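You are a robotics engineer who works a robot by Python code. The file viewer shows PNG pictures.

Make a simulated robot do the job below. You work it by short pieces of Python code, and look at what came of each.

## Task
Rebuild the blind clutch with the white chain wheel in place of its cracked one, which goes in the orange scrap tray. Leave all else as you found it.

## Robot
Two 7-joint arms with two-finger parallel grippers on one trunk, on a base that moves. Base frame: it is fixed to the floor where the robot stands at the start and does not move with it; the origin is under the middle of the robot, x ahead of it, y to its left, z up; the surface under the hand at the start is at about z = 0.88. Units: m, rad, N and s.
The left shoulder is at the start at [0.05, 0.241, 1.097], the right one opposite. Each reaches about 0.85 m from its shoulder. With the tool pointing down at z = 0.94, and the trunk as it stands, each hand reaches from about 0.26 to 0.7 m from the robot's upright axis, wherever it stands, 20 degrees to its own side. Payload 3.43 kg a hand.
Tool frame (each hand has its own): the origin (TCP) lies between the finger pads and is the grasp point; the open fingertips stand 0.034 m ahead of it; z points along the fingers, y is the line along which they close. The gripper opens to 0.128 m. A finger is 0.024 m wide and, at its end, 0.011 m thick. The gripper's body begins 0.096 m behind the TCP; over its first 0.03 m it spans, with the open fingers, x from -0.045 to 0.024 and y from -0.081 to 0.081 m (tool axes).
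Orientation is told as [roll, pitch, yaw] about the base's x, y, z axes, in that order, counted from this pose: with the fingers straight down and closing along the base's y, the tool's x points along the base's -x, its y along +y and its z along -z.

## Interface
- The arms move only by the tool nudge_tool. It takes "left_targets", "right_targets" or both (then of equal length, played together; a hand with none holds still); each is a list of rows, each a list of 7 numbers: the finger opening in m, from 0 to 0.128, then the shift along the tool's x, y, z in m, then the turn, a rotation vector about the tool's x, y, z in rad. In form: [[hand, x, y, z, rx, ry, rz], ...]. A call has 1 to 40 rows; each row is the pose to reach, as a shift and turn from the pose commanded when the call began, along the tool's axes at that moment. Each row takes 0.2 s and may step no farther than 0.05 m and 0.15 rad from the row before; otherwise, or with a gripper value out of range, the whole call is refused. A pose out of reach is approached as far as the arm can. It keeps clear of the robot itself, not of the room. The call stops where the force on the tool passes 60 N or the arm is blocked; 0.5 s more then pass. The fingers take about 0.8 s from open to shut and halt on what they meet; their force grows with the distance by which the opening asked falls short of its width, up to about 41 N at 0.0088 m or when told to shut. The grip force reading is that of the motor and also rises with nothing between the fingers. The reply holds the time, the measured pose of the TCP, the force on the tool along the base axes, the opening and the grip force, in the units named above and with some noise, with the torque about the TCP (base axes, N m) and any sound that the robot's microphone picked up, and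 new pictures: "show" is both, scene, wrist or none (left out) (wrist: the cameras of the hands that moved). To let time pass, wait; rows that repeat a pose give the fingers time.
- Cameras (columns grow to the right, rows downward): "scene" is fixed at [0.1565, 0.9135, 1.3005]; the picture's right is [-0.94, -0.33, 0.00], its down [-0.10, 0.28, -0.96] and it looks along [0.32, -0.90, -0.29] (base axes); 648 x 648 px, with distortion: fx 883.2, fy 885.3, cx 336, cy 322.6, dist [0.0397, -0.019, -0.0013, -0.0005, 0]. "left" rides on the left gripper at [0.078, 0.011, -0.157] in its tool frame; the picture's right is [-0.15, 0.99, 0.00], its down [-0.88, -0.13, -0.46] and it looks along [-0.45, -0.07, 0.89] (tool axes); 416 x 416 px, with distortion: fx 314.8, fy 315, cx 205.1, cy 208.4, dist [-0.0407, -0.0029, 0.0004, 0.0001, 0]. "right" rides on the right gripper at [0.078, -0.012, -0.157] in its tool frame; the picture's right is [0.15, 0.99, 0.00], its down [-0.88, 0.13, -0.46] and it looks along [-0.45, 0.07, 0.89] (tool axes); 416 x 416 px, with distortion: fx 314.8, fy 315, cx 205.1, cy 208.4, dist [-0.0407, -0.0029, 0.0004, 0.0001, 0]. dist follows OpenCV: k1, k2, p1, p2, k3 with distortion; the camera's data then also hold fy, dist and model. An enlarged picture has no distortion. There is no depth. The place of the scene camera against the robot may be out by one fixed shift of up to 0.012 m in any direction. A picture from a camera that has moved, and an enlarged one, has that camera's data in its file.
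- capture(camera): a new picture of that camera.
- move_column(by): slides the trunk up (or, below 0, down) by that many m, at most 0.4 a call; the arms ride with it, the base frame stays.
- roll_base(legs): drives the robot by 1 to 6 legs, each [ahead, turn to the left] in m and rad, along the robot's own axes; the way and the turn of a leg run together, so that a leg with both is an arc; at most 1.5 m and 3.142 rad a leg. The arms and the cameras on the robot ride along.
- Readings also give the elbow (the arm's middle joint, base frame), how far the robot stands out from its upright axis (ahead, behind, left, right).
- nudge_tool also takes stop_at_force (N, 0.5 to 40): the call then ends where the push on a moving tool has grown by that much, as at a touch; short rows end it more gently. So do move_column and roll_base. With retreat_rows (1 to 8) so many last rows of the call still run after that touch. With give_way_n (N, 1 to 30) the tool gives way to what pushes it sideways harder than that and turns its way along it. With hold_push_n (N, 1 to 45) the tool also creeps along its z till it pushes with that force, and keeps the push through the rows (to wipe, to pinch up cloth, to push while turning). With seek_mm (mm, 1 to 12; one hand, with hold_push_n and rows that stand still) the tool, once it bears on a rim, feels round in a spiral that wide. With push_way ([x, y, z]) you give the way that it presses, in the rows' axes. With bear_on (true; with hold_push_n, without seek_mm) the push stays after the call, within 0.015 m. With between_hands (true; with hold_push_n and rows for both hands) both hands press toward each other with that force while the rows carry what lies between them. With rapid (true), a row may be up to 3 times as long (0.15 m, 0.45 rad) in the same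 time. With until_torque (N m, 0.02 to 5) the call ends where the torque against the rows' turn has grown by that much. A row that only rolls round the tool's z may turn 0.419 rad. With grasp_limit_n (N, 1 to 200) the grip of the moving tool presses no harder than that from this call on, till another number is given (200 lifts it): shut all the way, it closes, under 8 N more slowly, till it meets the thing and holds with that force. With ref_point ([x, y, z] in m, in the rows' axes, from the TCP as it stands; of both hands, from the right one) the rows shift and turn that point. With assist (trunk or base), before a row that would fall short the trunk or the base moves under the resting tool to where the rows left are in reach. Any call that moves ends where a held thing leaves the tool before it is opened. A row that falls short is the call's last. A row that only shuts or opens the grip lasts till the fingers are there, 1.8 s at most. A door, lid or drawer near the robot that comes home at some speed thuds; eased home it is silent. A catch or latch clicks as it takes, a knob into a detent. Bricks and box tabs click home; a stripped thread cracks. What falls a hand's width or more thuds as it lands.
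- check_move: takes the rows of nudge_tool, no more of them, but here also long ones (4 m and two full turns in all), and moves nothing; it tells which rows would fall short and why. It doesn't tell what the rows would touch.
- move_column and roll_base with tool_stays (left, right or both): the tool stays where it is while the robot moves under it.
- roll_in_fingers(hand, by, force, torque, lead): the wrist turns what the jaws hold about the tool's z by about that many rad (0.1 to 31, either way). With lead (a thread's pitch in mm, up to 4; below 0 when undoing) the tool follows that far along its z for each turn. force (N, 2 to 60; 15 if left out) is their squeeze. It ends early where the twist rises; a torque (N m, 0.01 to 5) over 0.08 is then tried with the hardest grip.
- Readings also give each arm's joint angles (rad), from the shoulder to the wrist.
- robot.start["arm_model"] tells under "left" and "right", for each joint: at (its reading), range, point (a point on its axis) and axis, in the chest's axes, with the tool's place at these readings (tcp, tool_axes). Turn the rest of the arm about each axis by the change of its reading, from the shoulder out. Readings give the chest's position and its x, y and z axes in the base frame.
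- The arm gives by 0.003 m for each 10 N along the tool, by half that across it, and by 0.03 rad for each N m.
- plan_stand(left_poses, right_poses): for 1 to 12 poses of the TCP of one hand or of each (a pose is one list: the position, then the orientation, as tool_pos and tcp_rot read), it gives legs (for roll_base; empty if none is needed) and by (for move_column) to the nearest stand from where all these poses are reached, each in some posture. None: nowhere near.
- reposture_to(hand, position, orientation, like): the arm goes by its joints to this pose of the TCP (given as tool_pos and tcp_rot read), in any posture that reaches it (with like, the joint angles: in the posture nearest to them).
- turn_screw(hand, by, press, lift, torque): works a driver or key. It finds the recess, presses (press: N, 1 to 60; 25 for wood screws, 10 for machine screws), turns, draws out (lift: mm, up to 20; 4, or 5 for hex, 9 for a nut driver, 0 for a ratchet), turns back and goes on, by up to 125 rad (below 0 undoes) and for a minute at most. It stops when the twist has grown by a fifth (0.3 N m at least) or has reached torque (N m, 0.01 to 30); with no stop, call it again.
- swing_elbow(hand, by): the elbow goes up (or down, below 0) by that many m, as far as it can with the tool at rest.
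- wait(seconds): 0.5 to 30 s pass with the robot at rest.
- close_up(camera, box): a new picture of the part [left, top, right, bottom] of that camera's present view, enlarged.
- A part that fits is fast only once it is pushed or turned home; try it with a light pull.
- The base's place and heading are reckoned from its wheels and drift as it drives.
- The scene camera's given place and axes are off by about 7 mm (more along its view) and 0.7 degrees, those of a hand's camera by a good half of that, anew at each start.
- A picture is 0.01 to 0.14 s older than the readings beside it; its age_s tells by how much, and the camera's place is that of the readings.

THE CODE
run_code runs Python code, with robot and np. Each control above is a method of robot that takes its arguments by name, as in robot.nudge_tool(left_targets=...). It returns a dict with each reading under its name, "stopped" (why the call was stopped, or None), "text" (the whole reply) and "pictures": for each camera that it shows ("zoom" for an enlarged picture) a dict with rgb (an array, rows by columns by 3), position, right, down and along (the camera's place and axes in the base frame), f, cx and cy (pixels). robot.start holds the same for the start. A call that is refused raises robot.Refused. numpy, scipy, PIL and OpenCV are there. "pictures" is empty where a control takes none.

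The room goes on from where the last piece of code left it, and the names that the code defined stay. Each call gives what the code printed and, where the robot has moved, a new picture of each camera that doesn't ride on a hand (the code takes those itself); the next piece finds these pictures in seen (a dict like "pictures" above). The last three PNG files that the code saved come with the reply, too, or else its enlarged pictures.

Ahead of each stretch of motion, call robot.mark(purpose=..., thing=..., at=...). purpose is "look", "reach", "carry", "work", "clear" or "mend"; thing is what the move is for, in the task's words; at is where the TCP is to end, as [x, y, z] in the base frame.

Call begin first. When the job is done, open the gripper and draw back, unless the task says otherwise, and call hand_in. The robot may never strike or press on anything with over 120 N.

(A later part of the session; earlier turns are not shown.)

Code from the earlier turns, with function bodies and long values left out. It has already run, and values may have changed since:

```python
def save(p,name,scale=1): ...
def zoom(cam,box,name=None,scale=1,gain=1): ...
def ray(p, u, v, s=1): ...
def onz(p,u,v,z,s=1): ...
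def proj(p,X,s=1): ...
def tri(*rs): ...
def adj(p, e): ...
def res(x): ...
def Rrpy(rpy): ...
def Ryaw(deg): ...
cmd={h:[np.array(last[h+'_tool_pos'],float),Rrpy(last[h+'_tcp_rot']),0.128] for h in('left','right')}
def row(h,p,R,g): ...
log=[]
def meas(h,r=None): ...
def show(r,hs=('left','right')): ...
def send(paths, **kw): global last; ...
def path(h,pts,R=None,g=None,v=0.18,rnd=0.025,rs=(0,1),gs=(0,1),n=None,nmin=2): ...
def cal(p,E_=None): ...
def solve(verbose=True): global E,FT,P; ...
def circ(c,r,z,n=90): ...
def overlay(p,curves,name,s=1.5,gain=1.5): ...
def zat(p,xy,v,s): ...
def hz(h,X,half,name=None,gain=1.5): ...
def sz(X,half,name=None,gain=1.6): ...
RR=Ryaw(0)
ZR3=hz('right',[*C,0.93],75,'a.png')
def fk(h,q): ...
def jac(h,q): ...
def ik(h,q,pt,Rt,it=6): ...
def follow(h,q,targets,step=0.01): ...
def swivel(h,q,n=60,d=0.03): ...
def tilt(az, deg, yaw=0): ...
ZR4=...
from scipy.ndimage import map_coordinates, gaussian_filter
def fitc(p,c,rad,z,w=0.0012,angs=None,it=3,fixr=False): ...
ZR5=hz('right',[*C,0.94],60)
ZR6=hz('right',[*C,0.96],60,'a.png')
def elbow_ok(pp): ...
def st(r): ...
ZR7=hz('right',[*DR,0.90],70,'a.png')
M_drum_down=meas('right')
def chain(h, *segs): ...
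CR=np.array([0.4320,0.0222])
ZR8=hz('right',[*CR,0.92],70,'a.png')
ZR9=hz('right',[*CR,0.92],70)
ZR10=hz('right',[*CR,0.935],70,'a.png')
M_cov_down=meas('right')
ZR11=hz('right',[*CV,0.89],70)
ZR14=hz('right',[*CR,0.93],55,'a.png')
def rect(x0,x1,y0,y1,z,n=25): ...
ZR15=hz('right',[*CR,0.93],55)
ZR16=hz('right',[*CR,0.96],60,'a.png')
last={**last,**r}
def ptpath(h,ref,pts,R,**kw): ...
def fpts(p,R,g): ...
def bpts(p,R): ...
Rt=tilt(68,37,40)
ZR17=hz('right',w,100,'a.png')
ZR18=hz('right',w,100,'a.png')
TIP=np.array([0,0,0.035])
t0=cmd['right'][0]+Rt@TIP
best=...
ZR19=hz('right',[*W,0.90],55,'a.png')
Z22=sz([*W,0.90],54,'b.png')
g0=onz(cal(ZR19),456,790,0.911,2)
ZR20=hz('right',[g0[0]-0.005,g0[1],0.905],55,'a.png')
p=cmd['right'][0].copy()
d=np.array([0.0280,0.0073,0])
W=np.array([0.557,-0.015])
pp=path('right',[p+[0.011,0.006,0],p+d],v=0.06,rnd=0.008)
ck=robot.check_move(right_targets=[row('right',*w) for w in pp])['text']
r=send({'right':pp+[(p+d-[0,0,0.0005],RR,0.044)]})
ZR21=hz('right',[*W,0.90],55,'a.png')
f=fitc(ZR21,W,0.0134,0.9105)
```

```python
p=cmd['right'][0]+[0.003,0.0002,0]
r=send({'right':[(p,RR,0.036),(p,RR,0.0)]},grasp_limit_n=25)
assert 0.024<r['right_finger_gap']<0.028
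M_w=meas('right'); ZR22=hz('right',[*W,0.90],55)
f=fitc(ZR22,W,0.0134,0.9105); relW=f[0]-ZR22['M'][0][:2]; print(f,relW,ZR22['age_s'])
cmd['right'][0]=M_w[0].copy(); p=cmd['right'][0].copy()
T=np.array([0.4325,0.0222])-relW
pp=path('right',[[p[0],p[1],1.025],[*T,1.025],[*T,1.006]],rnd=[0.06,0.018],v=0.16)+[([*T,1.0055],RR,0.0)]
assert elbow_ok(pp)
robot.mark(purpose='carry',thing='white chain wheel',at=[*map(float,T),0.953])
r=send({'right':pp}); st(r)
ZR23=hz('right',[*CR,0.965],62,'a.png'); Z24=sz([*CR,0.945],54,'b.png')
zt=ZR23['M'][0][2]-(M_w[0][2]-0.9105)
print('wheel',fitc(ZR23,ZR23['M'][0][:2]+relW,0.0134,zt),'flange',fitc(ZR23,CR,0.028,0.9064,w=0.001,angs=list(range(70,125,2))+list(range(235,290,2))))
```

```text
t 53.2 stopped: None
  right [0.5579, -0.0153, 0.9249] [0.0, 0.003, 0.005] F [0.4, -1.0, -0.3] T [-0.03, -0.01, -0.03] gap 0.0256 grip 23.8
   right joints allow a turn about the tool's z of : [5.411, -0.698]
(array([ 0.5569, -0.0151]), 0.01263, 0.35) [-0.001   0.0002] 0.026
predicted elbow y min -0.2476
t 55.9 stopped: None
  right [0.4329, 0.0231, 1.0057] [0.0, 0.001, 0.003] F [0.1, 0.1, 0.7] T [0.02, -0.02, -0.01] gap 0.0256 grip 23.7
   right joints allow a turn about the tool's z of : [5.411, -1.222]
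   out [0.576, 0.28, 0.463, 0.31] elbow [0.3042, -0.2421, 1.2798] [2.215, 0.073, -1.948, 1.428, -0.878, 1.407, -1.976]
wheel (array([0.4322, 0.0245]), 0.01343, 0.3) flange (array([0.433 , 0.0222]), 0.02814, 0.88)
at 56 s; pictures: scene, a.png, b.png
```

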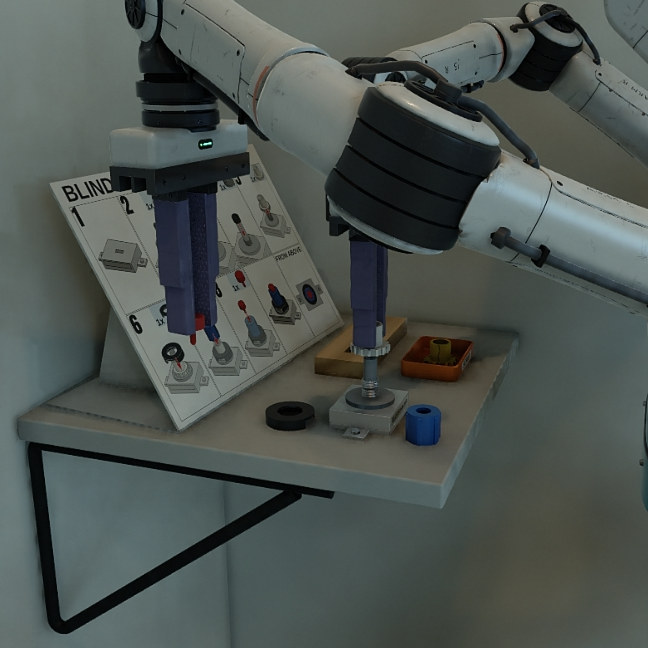

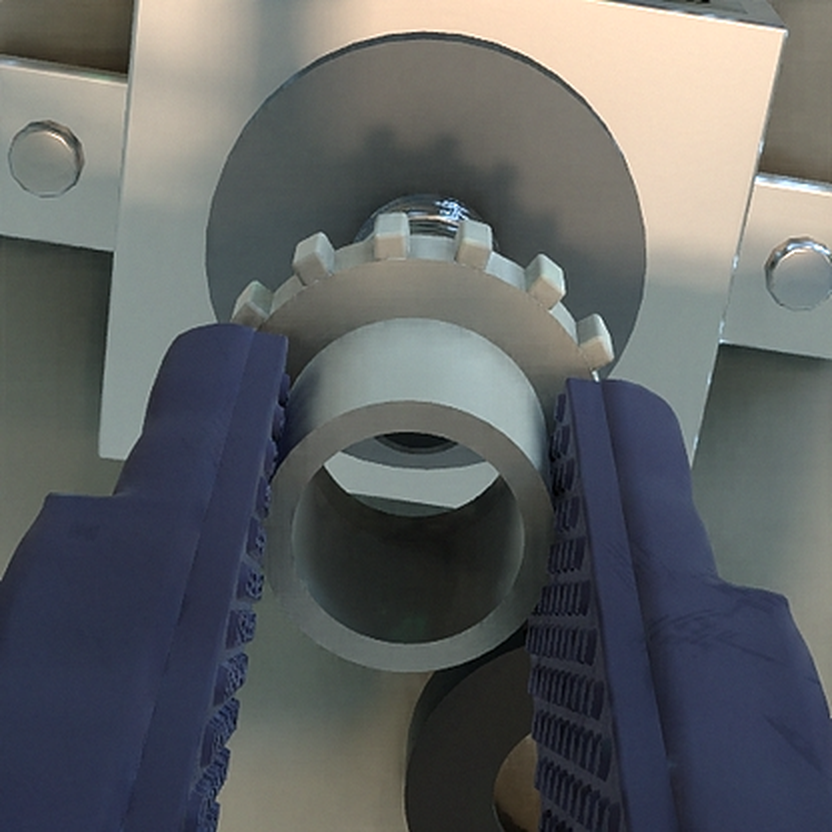

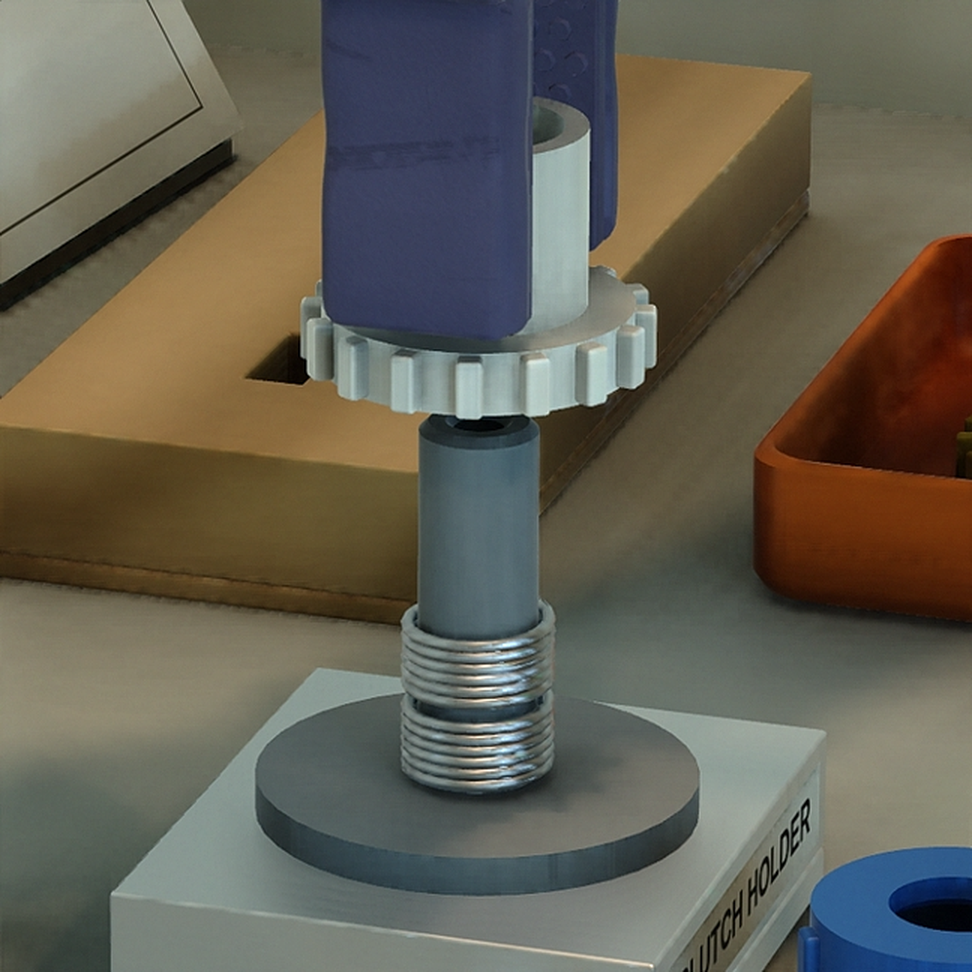

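```python
g0=onz(cal(ZR23),408,536,zt,2); fw=fitc(ZR23,g0,0.0104,zt,w=0.0006); ff=fitc(ZR23,CR,0.028,0.9064,w=0.001,angs=list(range(70,125,2))+list(range(235,290,2)))
print(fw,ff,ff[0]-fw[0]); relW=fw[0]-ZR23['M'][0][:2]; dzW=zt-ZR23['M'][0][2]
dy=ff[0][1]-fw[0][1]; dx=-dy*0.31
p=cmd['right'][0]+[dx,dy,-0.0275]
r=send({'right':path('right',[p+[0,0,0.02],p+[0,0,0.0005]],v=0.05,rnd=0.004)+[(p,RR,0.0)]}); st(r)
ZR24=hz('right',[*CR,0.945],58,'a.png'); Z25=sz([*CR,0.935],54,'b.png')
m=ZR24['M'][0]; fw=fitc(ZR24,m[:2]+relW,0.0104,m[2]+dzW,w=0.0006); ff=fitc(ZR24,ff[0],0.028,0.9064,w=0.001,angs=list(range(90,135,2))+list(range(225,270,2)))
print(fw,ff,ff[0]-fw[0])
```

```text
(array([0.4338, 0.0217]), 0.01062, 0.89) (array([0.433 , 0.0222]), 0.02814, 0.88) [-0.0008  0.0005]
t 57.3 stopped: None
  right [0.4337, 0.0236, 0.9787] [-0.002, 0.001, 0.005] F [0.8, 0.4, -0.5] T [0.0, 0.0, -0.02] gap 0.0256 grip 23.6
   right joints allow a turn about the tool's z of : [5.411, -1.222]
   out [0.576, 0.28, 0.463, 0.309] elbow [0.311, -0.2458, 1.2676] [2.175, 0.075, -1.969, 1.468, -0.916, 1.351, -1.951]
(array([0.4349, 0.0224]), 0.01044, 0.36) (array([0.4311, 0.0218]), 0.02778, 0.83) [-0.0038 -0.0005]
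at 57 s; pictures: scene, a.png, b.png
```

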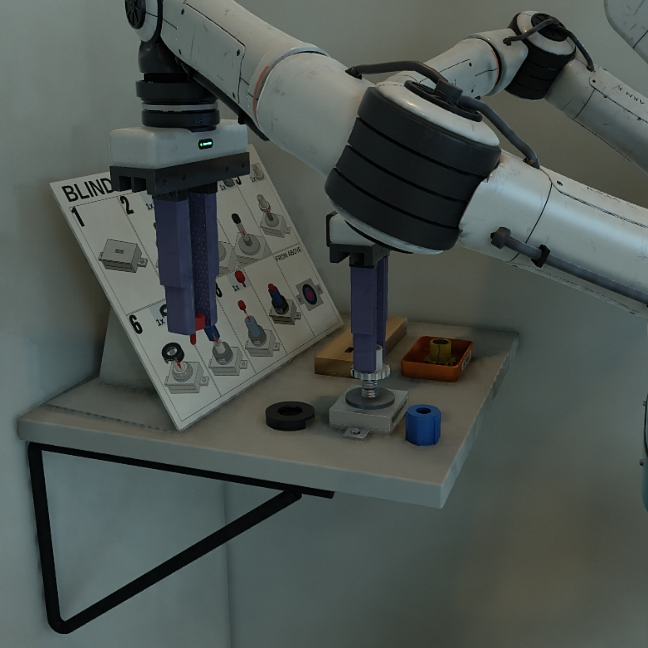

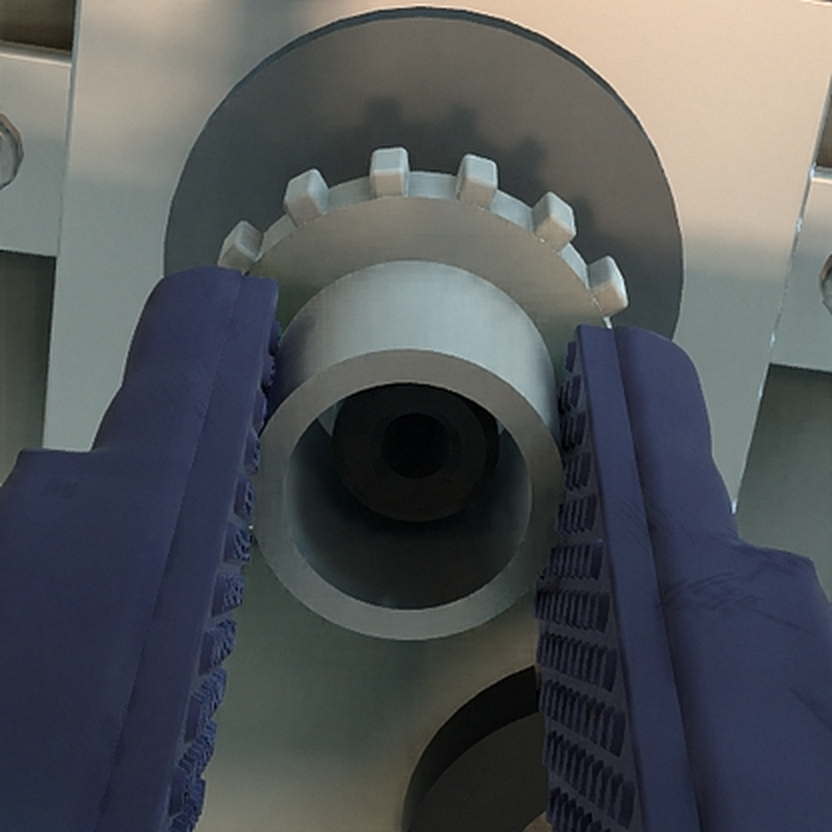

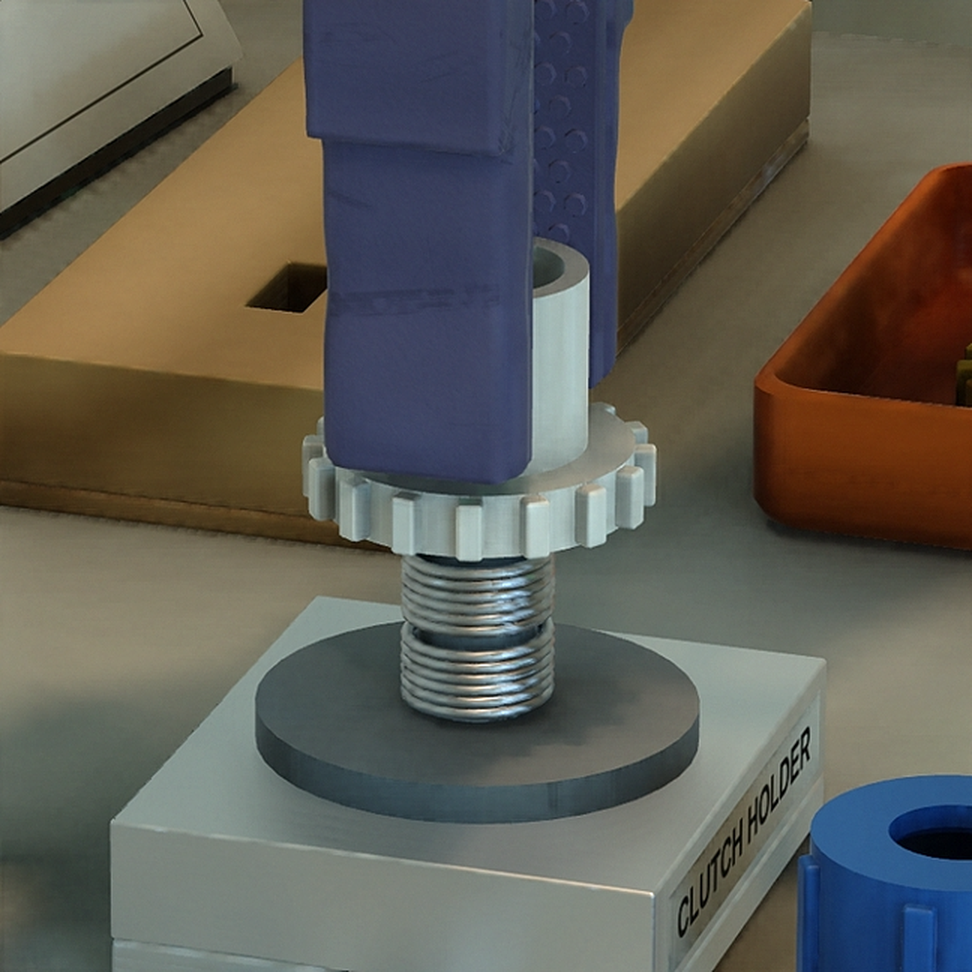

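```python
Rp=[ZR3,ZR4,ZR5,ZR6,ZR7,ZR8,ZR9,ZR10,ZR11,ZR14,ZR15,ZR16,ZR17,ZR18,ZR19,ZR21,ZR22,ZR23,ZR24]
he=np.array([p['M'][1].T@(p['position']-p['M'][0]) for p in Rp]); print(he.mean(0),he.std(0))
ha=np.array([p['M'][1].T@np.stack([p['right'],p['down'],p['along']],1) for p in Rp]); print(ha.mean(0),ha.std(0))
def autoc(p,c,rad,z,rng=0.003,angs=None,**kw):
    q=cal(p); im=gaussian_filter(np.sqrt(np.asarray(p['rgb']).astype(float)),(1,1,0)); G=np.sqrt(sum(g**2 for g in np.gradient(im,axis=(0,1))).sum(2)); G=np.minimum(G,0.4)
    A=np.radians(np.arange(0,360,4) if angs is None else np.array(angs)); best=(-1,None)
    for dx in np.arange(-rng,rng+1e-9,0.0002):
        for dy in np.arange(-rng,rng+1e-9,0.0002):
            uv=proj(q,np.c_[c[0]+dx+rad*np.cos(A),c[1]+dy+rad*np.sin(A),np.full(len(A),z)]); s=map_coordinates(G,[uv[:,1],uv[:,0]],order=1).mean()
            if s>best[0]: best=(s,[c[0]+dx,c[1]+dy])
    return fitc(p,best[1],rad,z,w=0.0005,angs=angs,**kw)
FA=list(range(90,135,2))+list(range(225,270,2))
for p,dz in((ZR15,-0.0168),(ZR16,-0.0168),(ZR23,dzW),(ZR24,dzW)):
    m=p['M'][0]; fw=autoc(p,m[:2]+[0.001,0],0.0105,m[2]+dz); ff=autoc(p,CR,0.028,0.9064,angs=FA); print(m,p['position'],fw,ff,ff[0]-fw[0])
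```

```text
[ 0.0779 -0.0117 -0.1566] [0.0011 0.0007 0.0011]
[[ 0.1462 -0.8805 -0.451 ]
 [ 0.9893  0.13    0.067 ]
 [-0.0004 -0.4559  0.89  ]] [[0.0018 0.0007 0.001 ]
 [0.0003 0.0018 0.0016]
 [0.0015 0.001  0.0005]]
[0.4299 0.0221 0.9553] [0.3531 0.0109 1.1124] (array([0.4325, 0.0219]), 0.01044, 0.78) (array([0.4316, 0.0226]), 0.02763, 0.74) [-0.0009  0.0007]
[0.4305 0.0226 0.9905] [0.3522 0.0102 1.1471] (array([0.4314, 0.0209]), 0.01039, 0.99) (array([0.431 , 0.0214]), 0.02774, 0.7) [-0.0005  0.0005]
[0.4329 0.0231 1.0057] [0.356  0.0104 1.1647] (array([0.4338, 0.0217]), 0.01062, 0.9) (array([0.4324, 0.0222]), 0.02794, 0.8) [-0.0014  0.0004]
[0.4337 0.0236 0.9787] [0.3553 0.0104 1.1357] (array([0.432 , 0.0214]), 0.0105, 0.88) (array([0.4311, 0.0219]), 0.02779, 0.8) [-0.0009  0.0005]
at 57 s; pictures: none, as the robot has not moved
```

```python
p=cmd['right'][0]+[0.0001,0.0002,0]
r=send({'right':[(p-[0,0,d],RR,0.0) for d in(0.0015,0.003,0.0045,0.006,0.008,0.011,0.014,0.017,0.020,0.022,0.024,0.0255,0.027,0.0285,0.030,0.0315)]},stop_at_force=6); st(r)
ZR25=hz('right',[*CR,0.93],58,'a.png'); Z26=sz([*CR,0.93],54,'b.png')
```

```text
t 61.1 stopped: stopped in row 16 (right hand): the force on the tool changed by as much as was asked; the commanded pose now lies on the row's line, as far along as the tool got
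  right [0.4327, 0.0235, 0.9516] [0.0, 0.001, 0.005] F [0.7, 1.2, -0.1] T [-0.01, 0.01, 0.01] gap 0.0256 grip 23.7
   right joints allow a turn about the tool's z of : [3.316, -1.222]
   stopped in row 16 (right hand) : the force on the tool changed by as much as was asked; the commanded pose now lies on the row's line, as far along as the tool got
   out [0.576, 0.28, 0.463, 0.308] elbow [0.3158, -0.2447, 1.2604] [2.135, 0.072, -1.99, 1.497, -0.956, 1.3, -1.929]
at 61 s; pictures: scene, a.png, b.png
```

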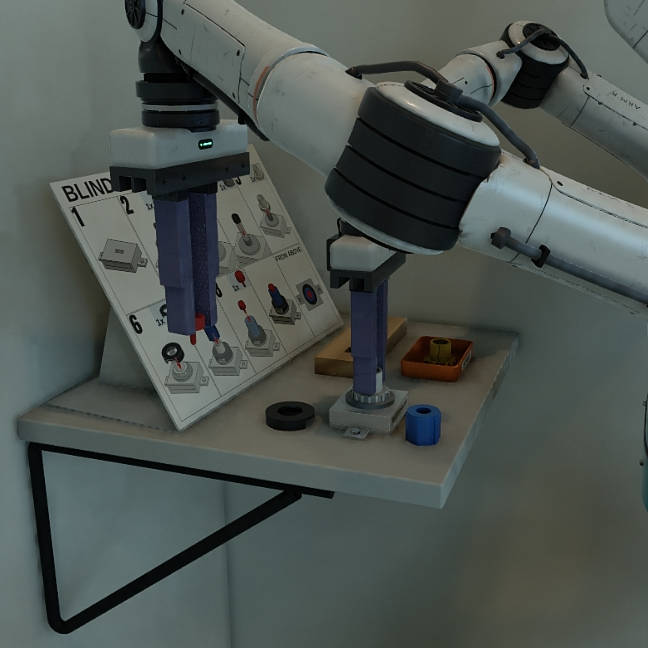

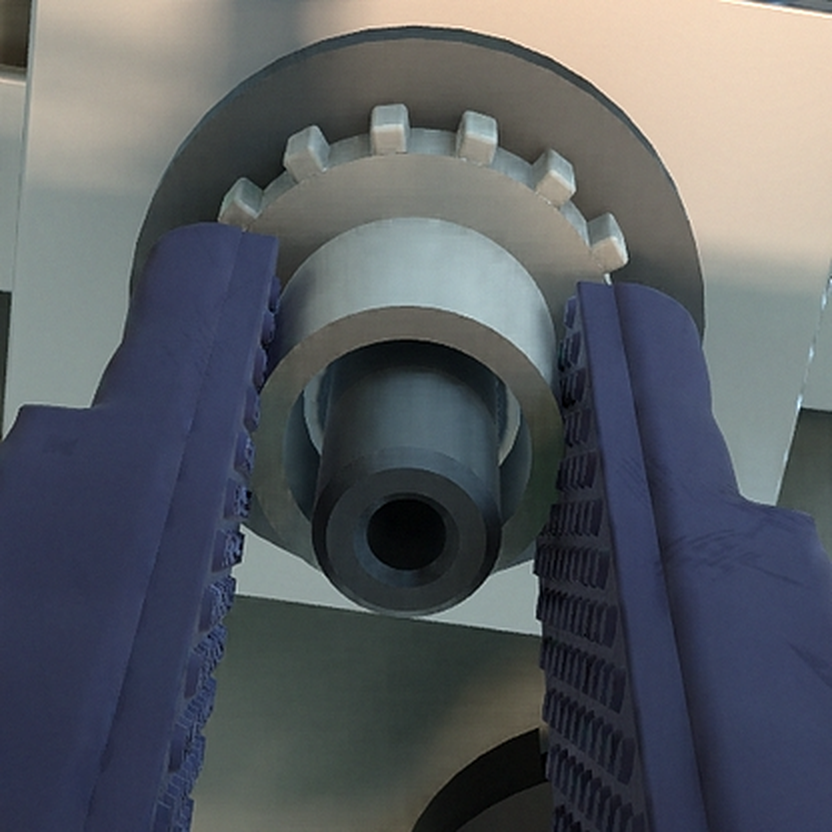

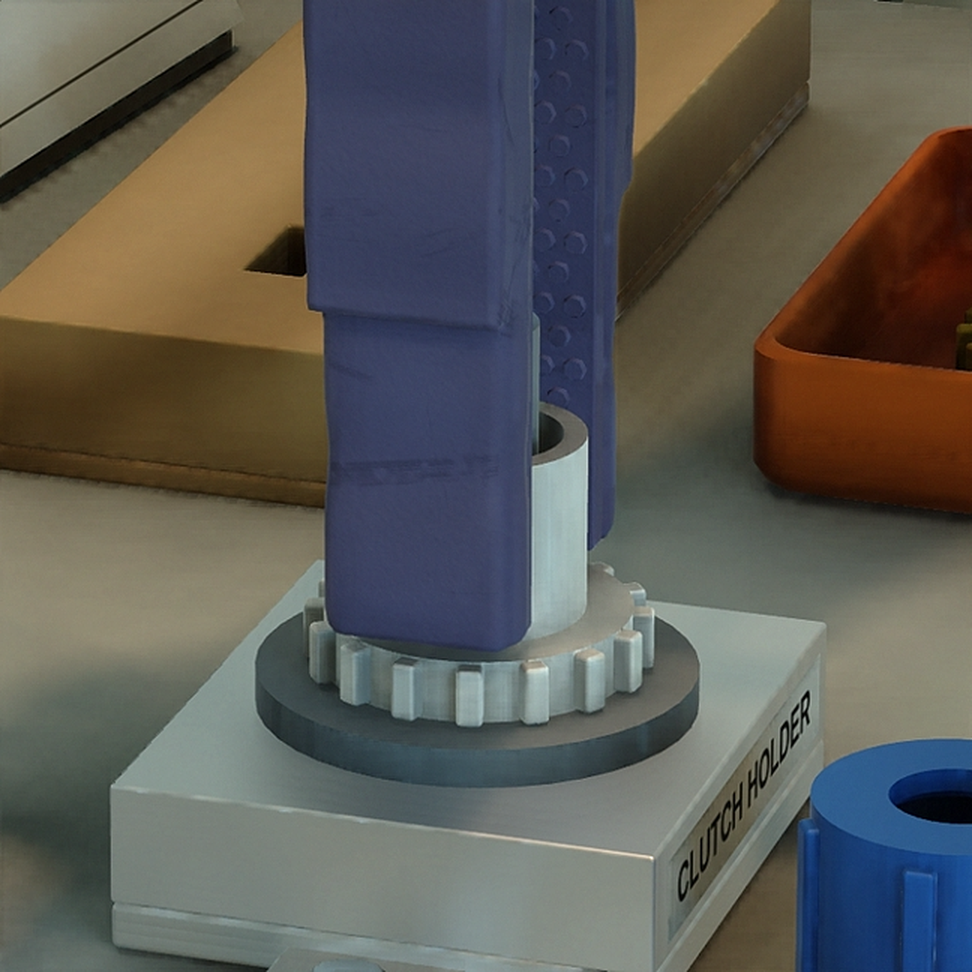

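```python
p=cmd['right'][0].copy()
robot.mark(purpose='clear',thing='white chain wheel',at=list(map(float,p)))
r=send({'right':[(p,RR,0.04)]})
CV=M_cov_down[0][:2].copy()
pp=path('right',[[p[0],p[1],1.008],[*CV,1.008],[*CV,0.9325]],RR,0.07,rnd=[0.025,0.045],gs=(0.05,0.6),v=0.18)+[([*CV,0.932],RR,0.07)]
assert elbow_ok(pp)
robot.mark(purpose='reach',thing='black cover of the blind clutch',at=[*map(float,CV),0.915])
r=send({'right':pp}); st(r)
ZR26=hz('right',[*CV,0.89],70,'a.png'); Z27=sz([0.475,0.03,0.915],85,'b.png')
for p_,z in((ZR9,0.9193),(ZR11,0.8915),(ZR26,0.8915)):
    f=autoc(p_,p_['M'][0][:2],0.028,z); print(p_['M'][0],p_['position'],f,f[0]-p_['position'][:2])
```

```text
t 61.8 stopped: None
  right [0.4327, 0.0234, 0.9516] [0.0, 0.003, 0.005] F [0.6, -1.9, 0.1] T [-0.02, -0.01, 0.0] gap 0.0398 grip 0.0
   left_mean force : [-0.23, 0.12, 0.06]
   right_mean force : [-0.06, -0.17, 0.18]
   right joints allow a turn about the tool's z of : [3.316, -1.222]
predicted elbow y min -0.246
t 64.1 stopped: None
  right [0.5156, 0.0582, 0.9323] [0.001, 0.001, 0.002] F [-0.1, 0.1, 0.4] T [0.01, -0.02, -0.01] gap 0.0686 grip 0.0
   right joints allow a turn about the tool's z of : [2.618, -0.873]
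   out [0.576, 0.28, 0.463, 0.298] elbow [0.3353, -0.1761, 1.2057] [1.951, -0.14, -2.007, 0.976, -0.979, 1.412, -2.161]
[0.4312 0.0218 0.943 ] [0.3544 0.0106 1.1008] (array([0.4343, 0.0217]), 0.02807, 0.84) [0.0799 0.0111]
[0.5146 0.0592 0.9138] [0.4362 0.048  1.0716] (array([0.5161, 0.0596]), 0.02793, 0.85) [0.0799 0.0116]
[0.5156 0.0582 0.9323] [0.4372 0.0468 1.088 ] (array([0.5147, 0.0595]), 0.02785, 0.93) [0.0775 0.0127]
at 64 s; pictures: scene, a.png, b.png
```

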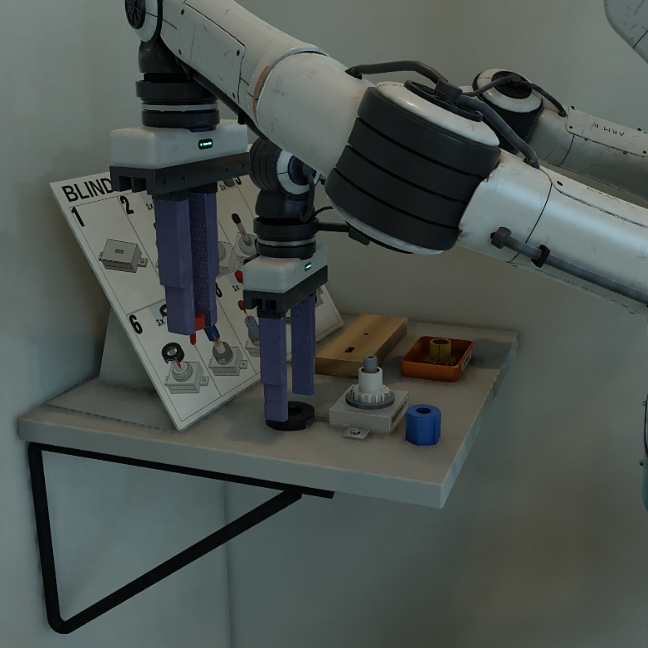

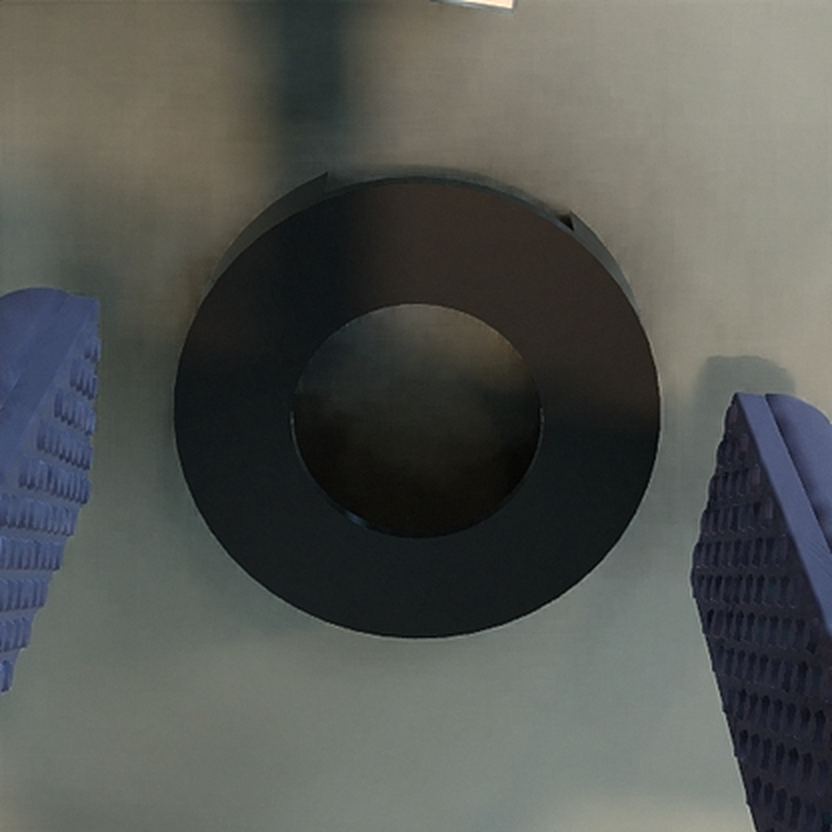

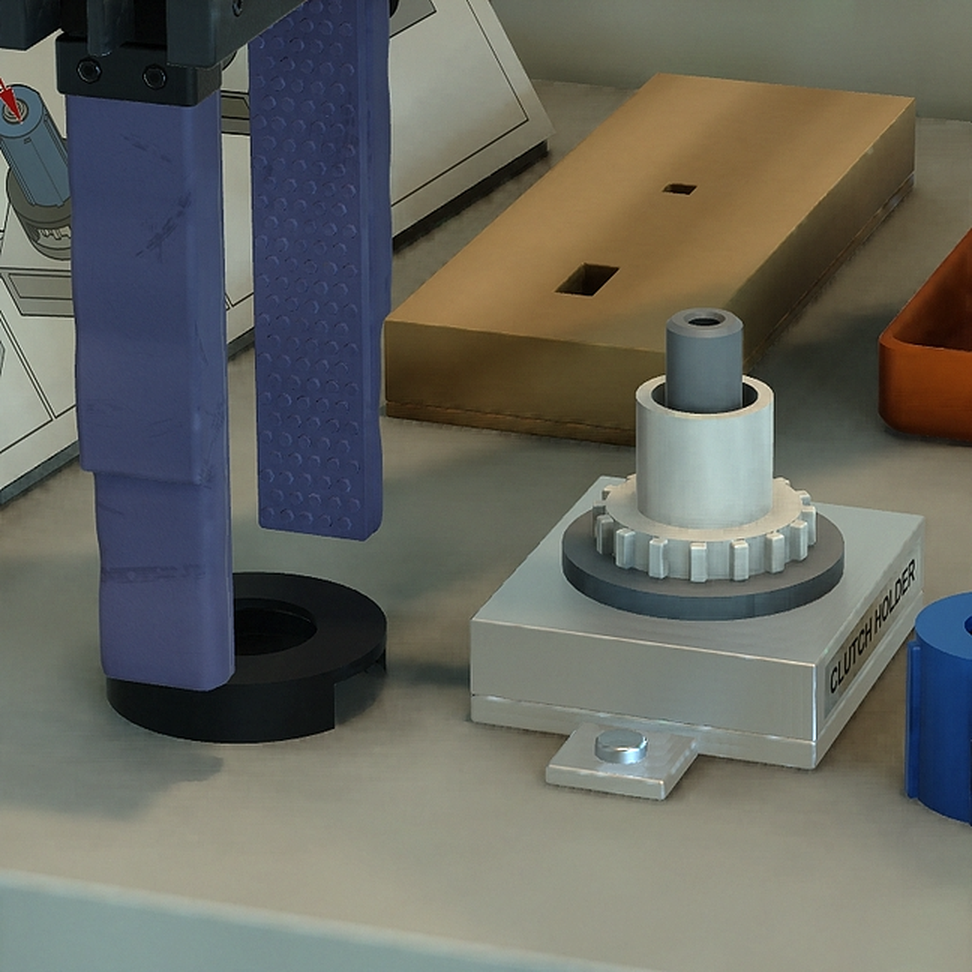

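```python
p=cmd['right'][0]+[-0.001,0.001,-0.0175]
r=send({'right':path('right',[p],g=0.064,v=0.05)+[(p,RR,0.0)]},grasp_limit_n=35)
assert 0.052<r['right_finger_gap']<0.057
M_c2=meas('right'); ZR27=hz('right',[*CV,0.89],70)
f=autoc(ZR27,CV,0.028,0.8915); print(f,f[0]-ZR27['position'][:2])
cmd['right'][0]=(M_c2[0]+p)/2; p=cmd['right'][0].copy()
T=np.array([0.4313,0.0224])
pp=path('right',[[p[0],p[1],1.015],[*T,1.015],[*T,0.9705]],rnd=[0.05,0.018],v=0.16)+[([*T,0.970],RR,0.0)]
assert elbow_ok(pp)
robot.mark(purpose='carry',thing='black cover of the blind clutch',at=[*map(float,T),0.943])
r=send({'right':pp}); st(r)
ZR28=hz('right',[*CR,0.94],70,'a.png'); Z28=sz([*CR,0.93],54,'b.png')
m=ZR28['M'][0]; zc=m[2]-(M_c2[0][2]-0.8915)
print('cover',autoc(ZR28,m[:2],0.028,zc),autoc(ZR28,m[:2],0.0143,zc),'spindle',autoc(ZR28,CR,0.0031,0.952),'tube',autoc(ZR28,CR,0.0105,0.9385))
```

```text
t 66.1 stopped: None
  right [0.5133, 0.0603, 0.9149] [0.001, 0.001, 0.002] F [0.5, 0.6, -0.4] T [-0.01, 0.0, 0.01] gap 0.0553 grip 32.5
   right joints allow a turn about the tool's z of : [2.618, -0.873]
(array([0.5155, 0.0593]), 0.02784, 0.85) [0.079  0.0113]
predicted elbow y min -0.249
t 68.6 stopped: None
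  right [0.432, 0.0225, 0.9703] [0.001, 0.001, 0.002] F [-0.3, 0.1, 0.2] T [0.0, 0.03, 0.0] gap 0.0548 grip 32.3
   right joints allow a turn about the tool's z of : [5.411, -1.222]
   out [0.576, 0.28, 0.463, 0.312] elbow [0.3133, -0.2481, 1.2623] [2.155, 0.084, -1.962, 1.491, -0.944, 1.339, -1.93]
cover (array([0.4332, 0.0211]), 0.02783, 0.82) (array([0.4327, 0.021 ]), 0.014, 0.59) spindle (array([0.4323, 0.0223]), 0.00312, 0.99) tube (array([0.4318, 0.0219]), 0.01041, 0.42)
at 69 s; pictures: scene, a.png, b.png
```

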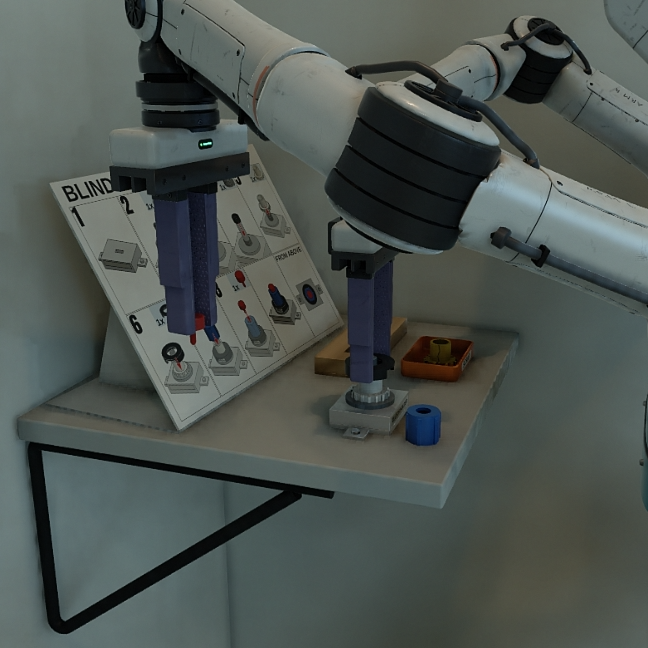

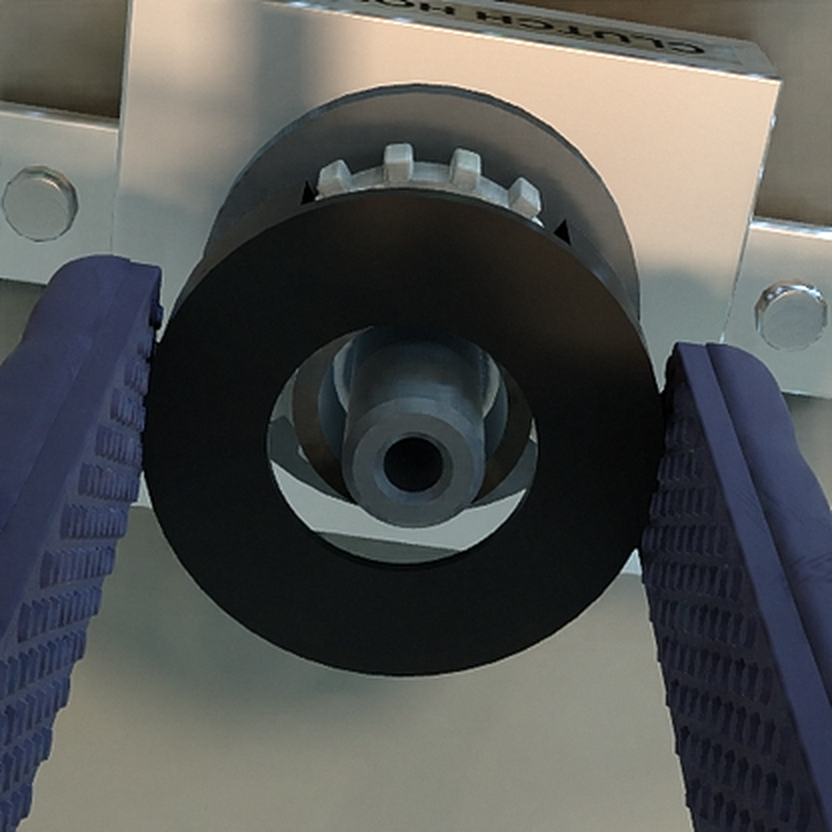

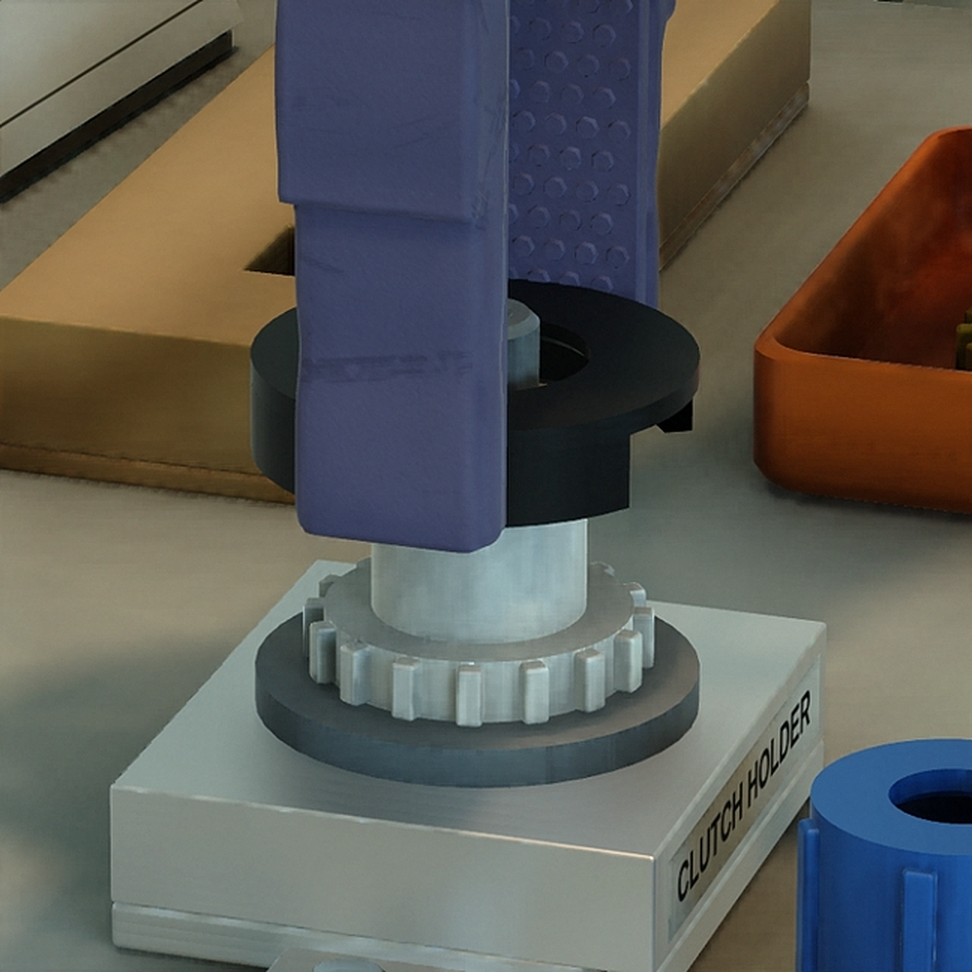

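```python
p=cmd['right'][0]+[-0.0008,0.0011,0]
r=send({'right':[(p-[0,0,d],RR,0.0) for d in(0.001,0.003,0.005,0.007,0.009,0.012,0.016,0.020,0.023,0.025,0.0265,0.028,0.0295,0.031,0.0325)]},stop_at_force=6); st(r)
ZR29=hz('right',[*CR,0.92],70,'a.png'); Z29=sz([*CR,0.93],54,'b.png')
```

```text
t 72.2 stopped: stopped in row 15 (right hand): the force on the tool changed by as much as was asked; the commanded pose now lies on the row's line, as far along as the tool got
  right [0.4311, 0.0221, 0.9419] [0.001, 0.001, 0.002] F [0.3, -0.2, 0.4] T [0.01, -0.02, 0.0] gap 0.0548 grip 32.3
   right joints allow a turn about the tool's z of : [3.316, -1.222]
   heard : snap
   stopped in row 15 (right hand) : the force on the tool changed by as much as was asked; the commanded pose now lies on the row's line, as far along as the tool got
   out [0.576, 0.28, 0.463, 0.309] elbow [0.321, -0.2475, 1.2521] [2.112, 0.079, -1.986, 1.52, -0.988, 1.283, -1.904]
at 72 s; pictures: scene, a.png, b.png
```

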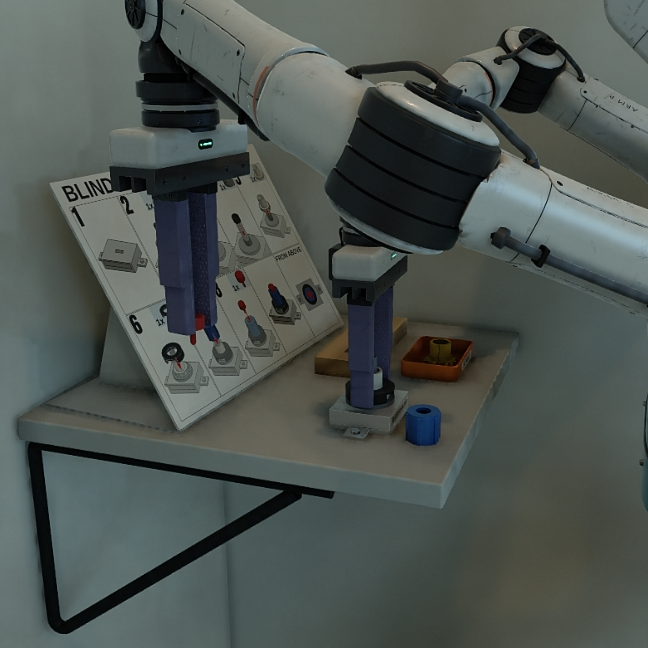

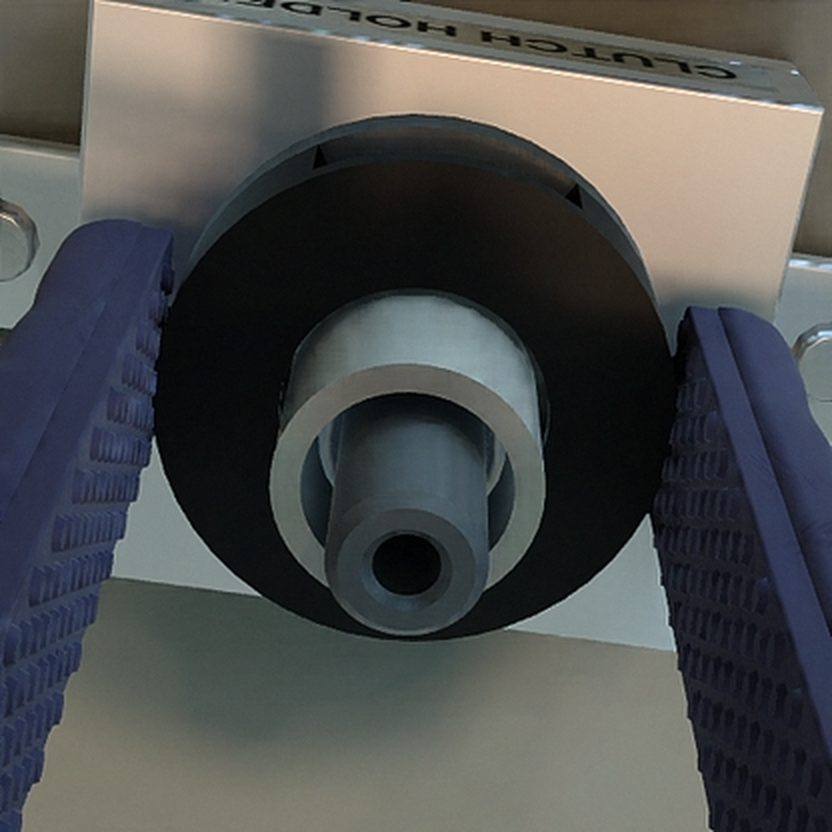

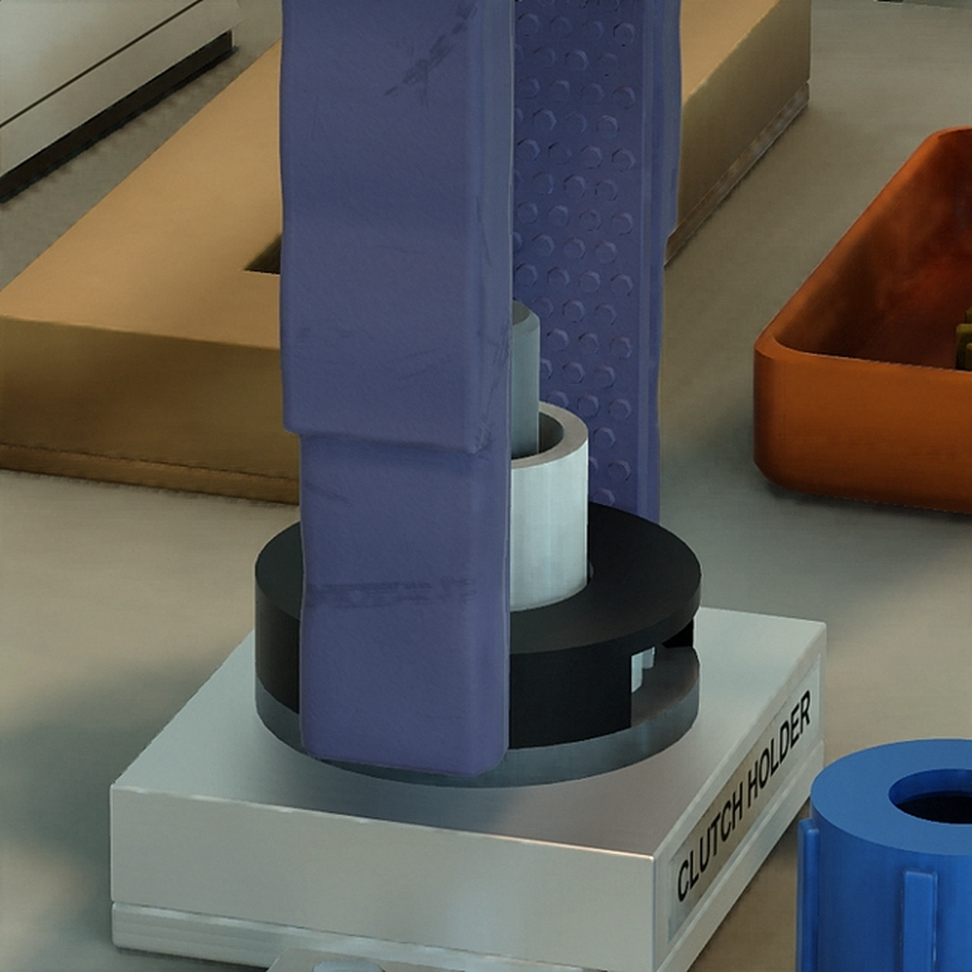

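```python
p=cmd['right'][0].copy()
robot.mark(purpose='work',thing='black cover of the blind clutch',at=list(map(float,p)))
r=send({'right':[(p+[0,0,0.0003*k],RR,0.0) for k in range(1,8)]},stop_at_force=1.8)
Z30=sz([*CR,0.93],54,'b.png')
```

```text
t 73.5 stopped: stopped in row 4 (right hand): the force on the tool changed by as much as was asked; the commanded pose now lies on the row's line, as far along as the tool got
  right [0.4311, 0.0221, 0.9419] [0.001, 0.001, 0.002] F [-0.2, 0.6, 0.4] T [0.01, -0.01, 0.01] gap 0.0548 grip 32.2
   right joints allow a turn about the tool's z of : [3.316, -1.222]
   stopped in row 4 (right hand) : the force on the tool changed by as much as was asked; the commanded pose now lies on the row's line, as far along as the tool got
at 74 s; pictures: scene, b.png
```

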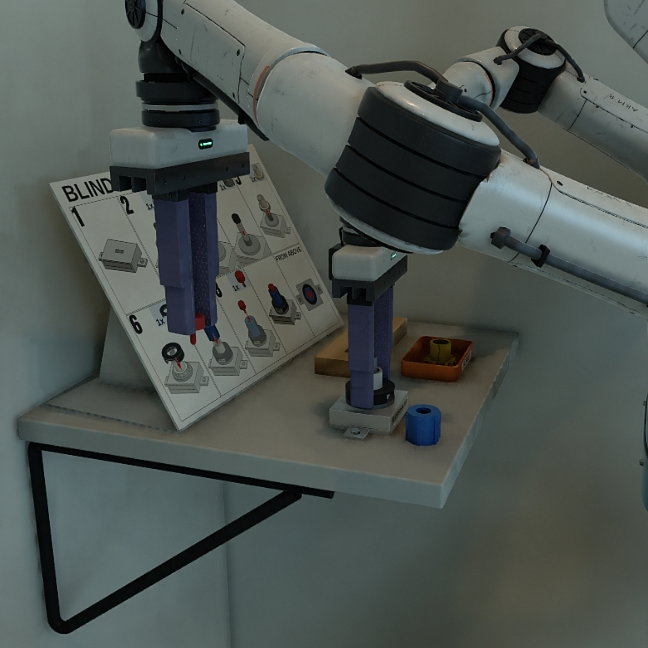

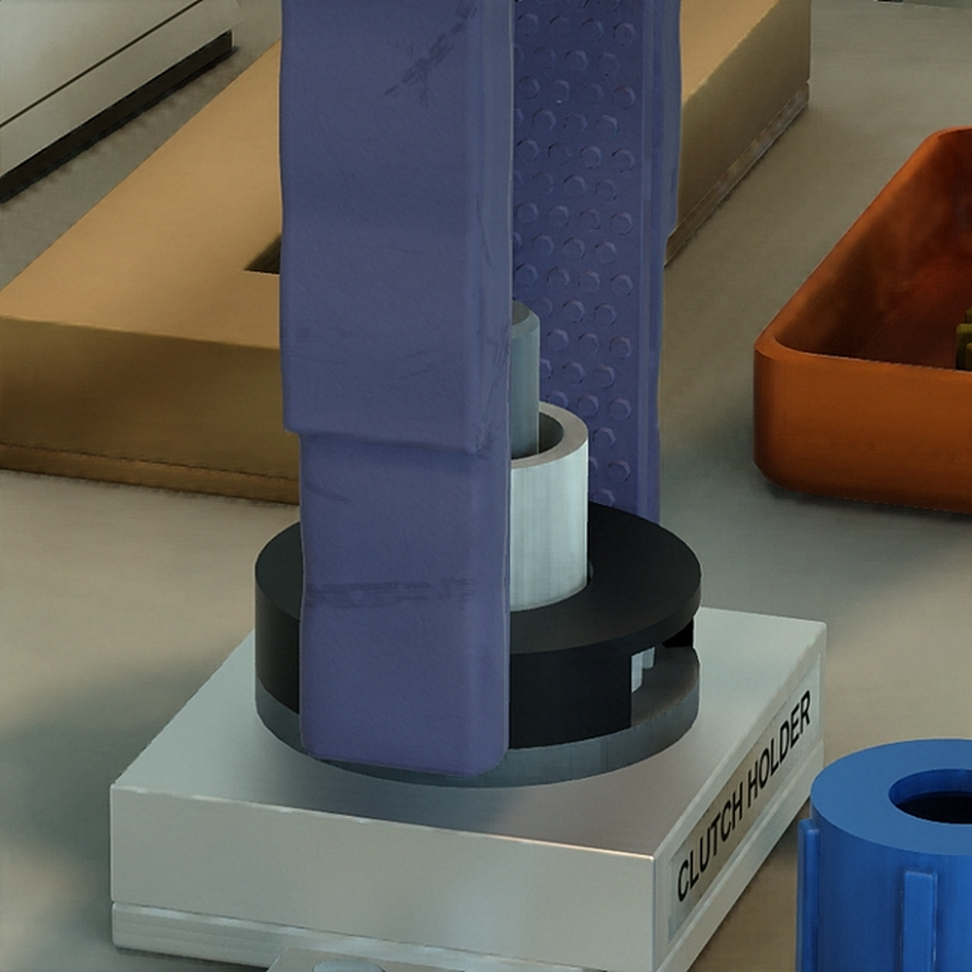

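```python
p=cmd['right'][0].copy()
robot.mark(purpose='clear',thing='black cover of the blind clutch',at=list(map(float,p)))
r=send({'right':[(p,RR,0.068)]})
DR=M_drum_down[0][:2].copy()
pp=path('right',[[p[0],p[1],1.008],[*DR,1.008],[*DR,0.9545]],RR,0.054,rnd=[0.03,0.035],gs=(0.35,0.8),v=0.17)+[([*DR,0.954],RR,0.054)]
assert elbow_ok(pp)
robot.mark(purpose='reach',thing='blue drum of the blind clutch',at=[*map(float,DR),0.922])
r=send({'right':pp}); st(r)
ZR30=hz('right',[*DR,0.905],60,'a.png'); Z31=sz([0.40,0.04,0.915],75,'b.png')
for p_,z in((ZR5,0.9516),(ZR7,0.912),(ZR30,0.912)):
    f=autoc(p_,p_['M'][0][:2],0.0175,z); print(p_['M'][0],p_['position'],f,f[0]-p_['position'][:2])
```

```text
t 74.2 stopped: None
  right [0.4311, 0.0221, 0.9419] [0.001, 0.001, 0.002] F [-0.3, 0.3, -0.1] T [-0.01, 0.02, -0.02] gap 0.0681 grip 0.2
   left_mean force : [-0.13, 0.22, 0.07]
   right_mean force : [0.12, -0.02, -0.15]
   right joints allow a turn about the tool's z of : [3.316, -1.222]
predicted elbow y min -0.2491
t 76.2 stopped: None
  right [0.3608, 0.0593, 0.9535] [-0.001, 0.003, 0.003] F [0.8, 0.3, -0.6] T [0.01, -0.02, 0.0] gap 0.0542 grip 0.1
   right joints allow a turn about the tool's z of : [2.793, -1.396]
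   out [0.576, 0.28, 0.463, 0.298] elbow [0.3075, -0.2239, 1.2697] [2.187, 0.005, -1.908, 1.653, -0.946, 1.255, -1.709]
[0.4313 0.0216 0.9608] [0.3538 0.0105 1.1162] (array([0.4326, 0.0216]), 0.01742, 0.84) [0.0788 0.0111]
[0.3613 0.0582 0.9213] [0.2821 0.0466 1.0769] (array([0.361 , 0.0577]), 0.01747, 0.86) [0.0789 0.0111]
[0.3608 0.0593 0.9535] [0.284  0.0474 1.1107] (array([0.3617, 0.0571]), 0.01748, 0.83) [0.0777 0.0097]
at 76 s; pictures: scene, a.png, b.png
```

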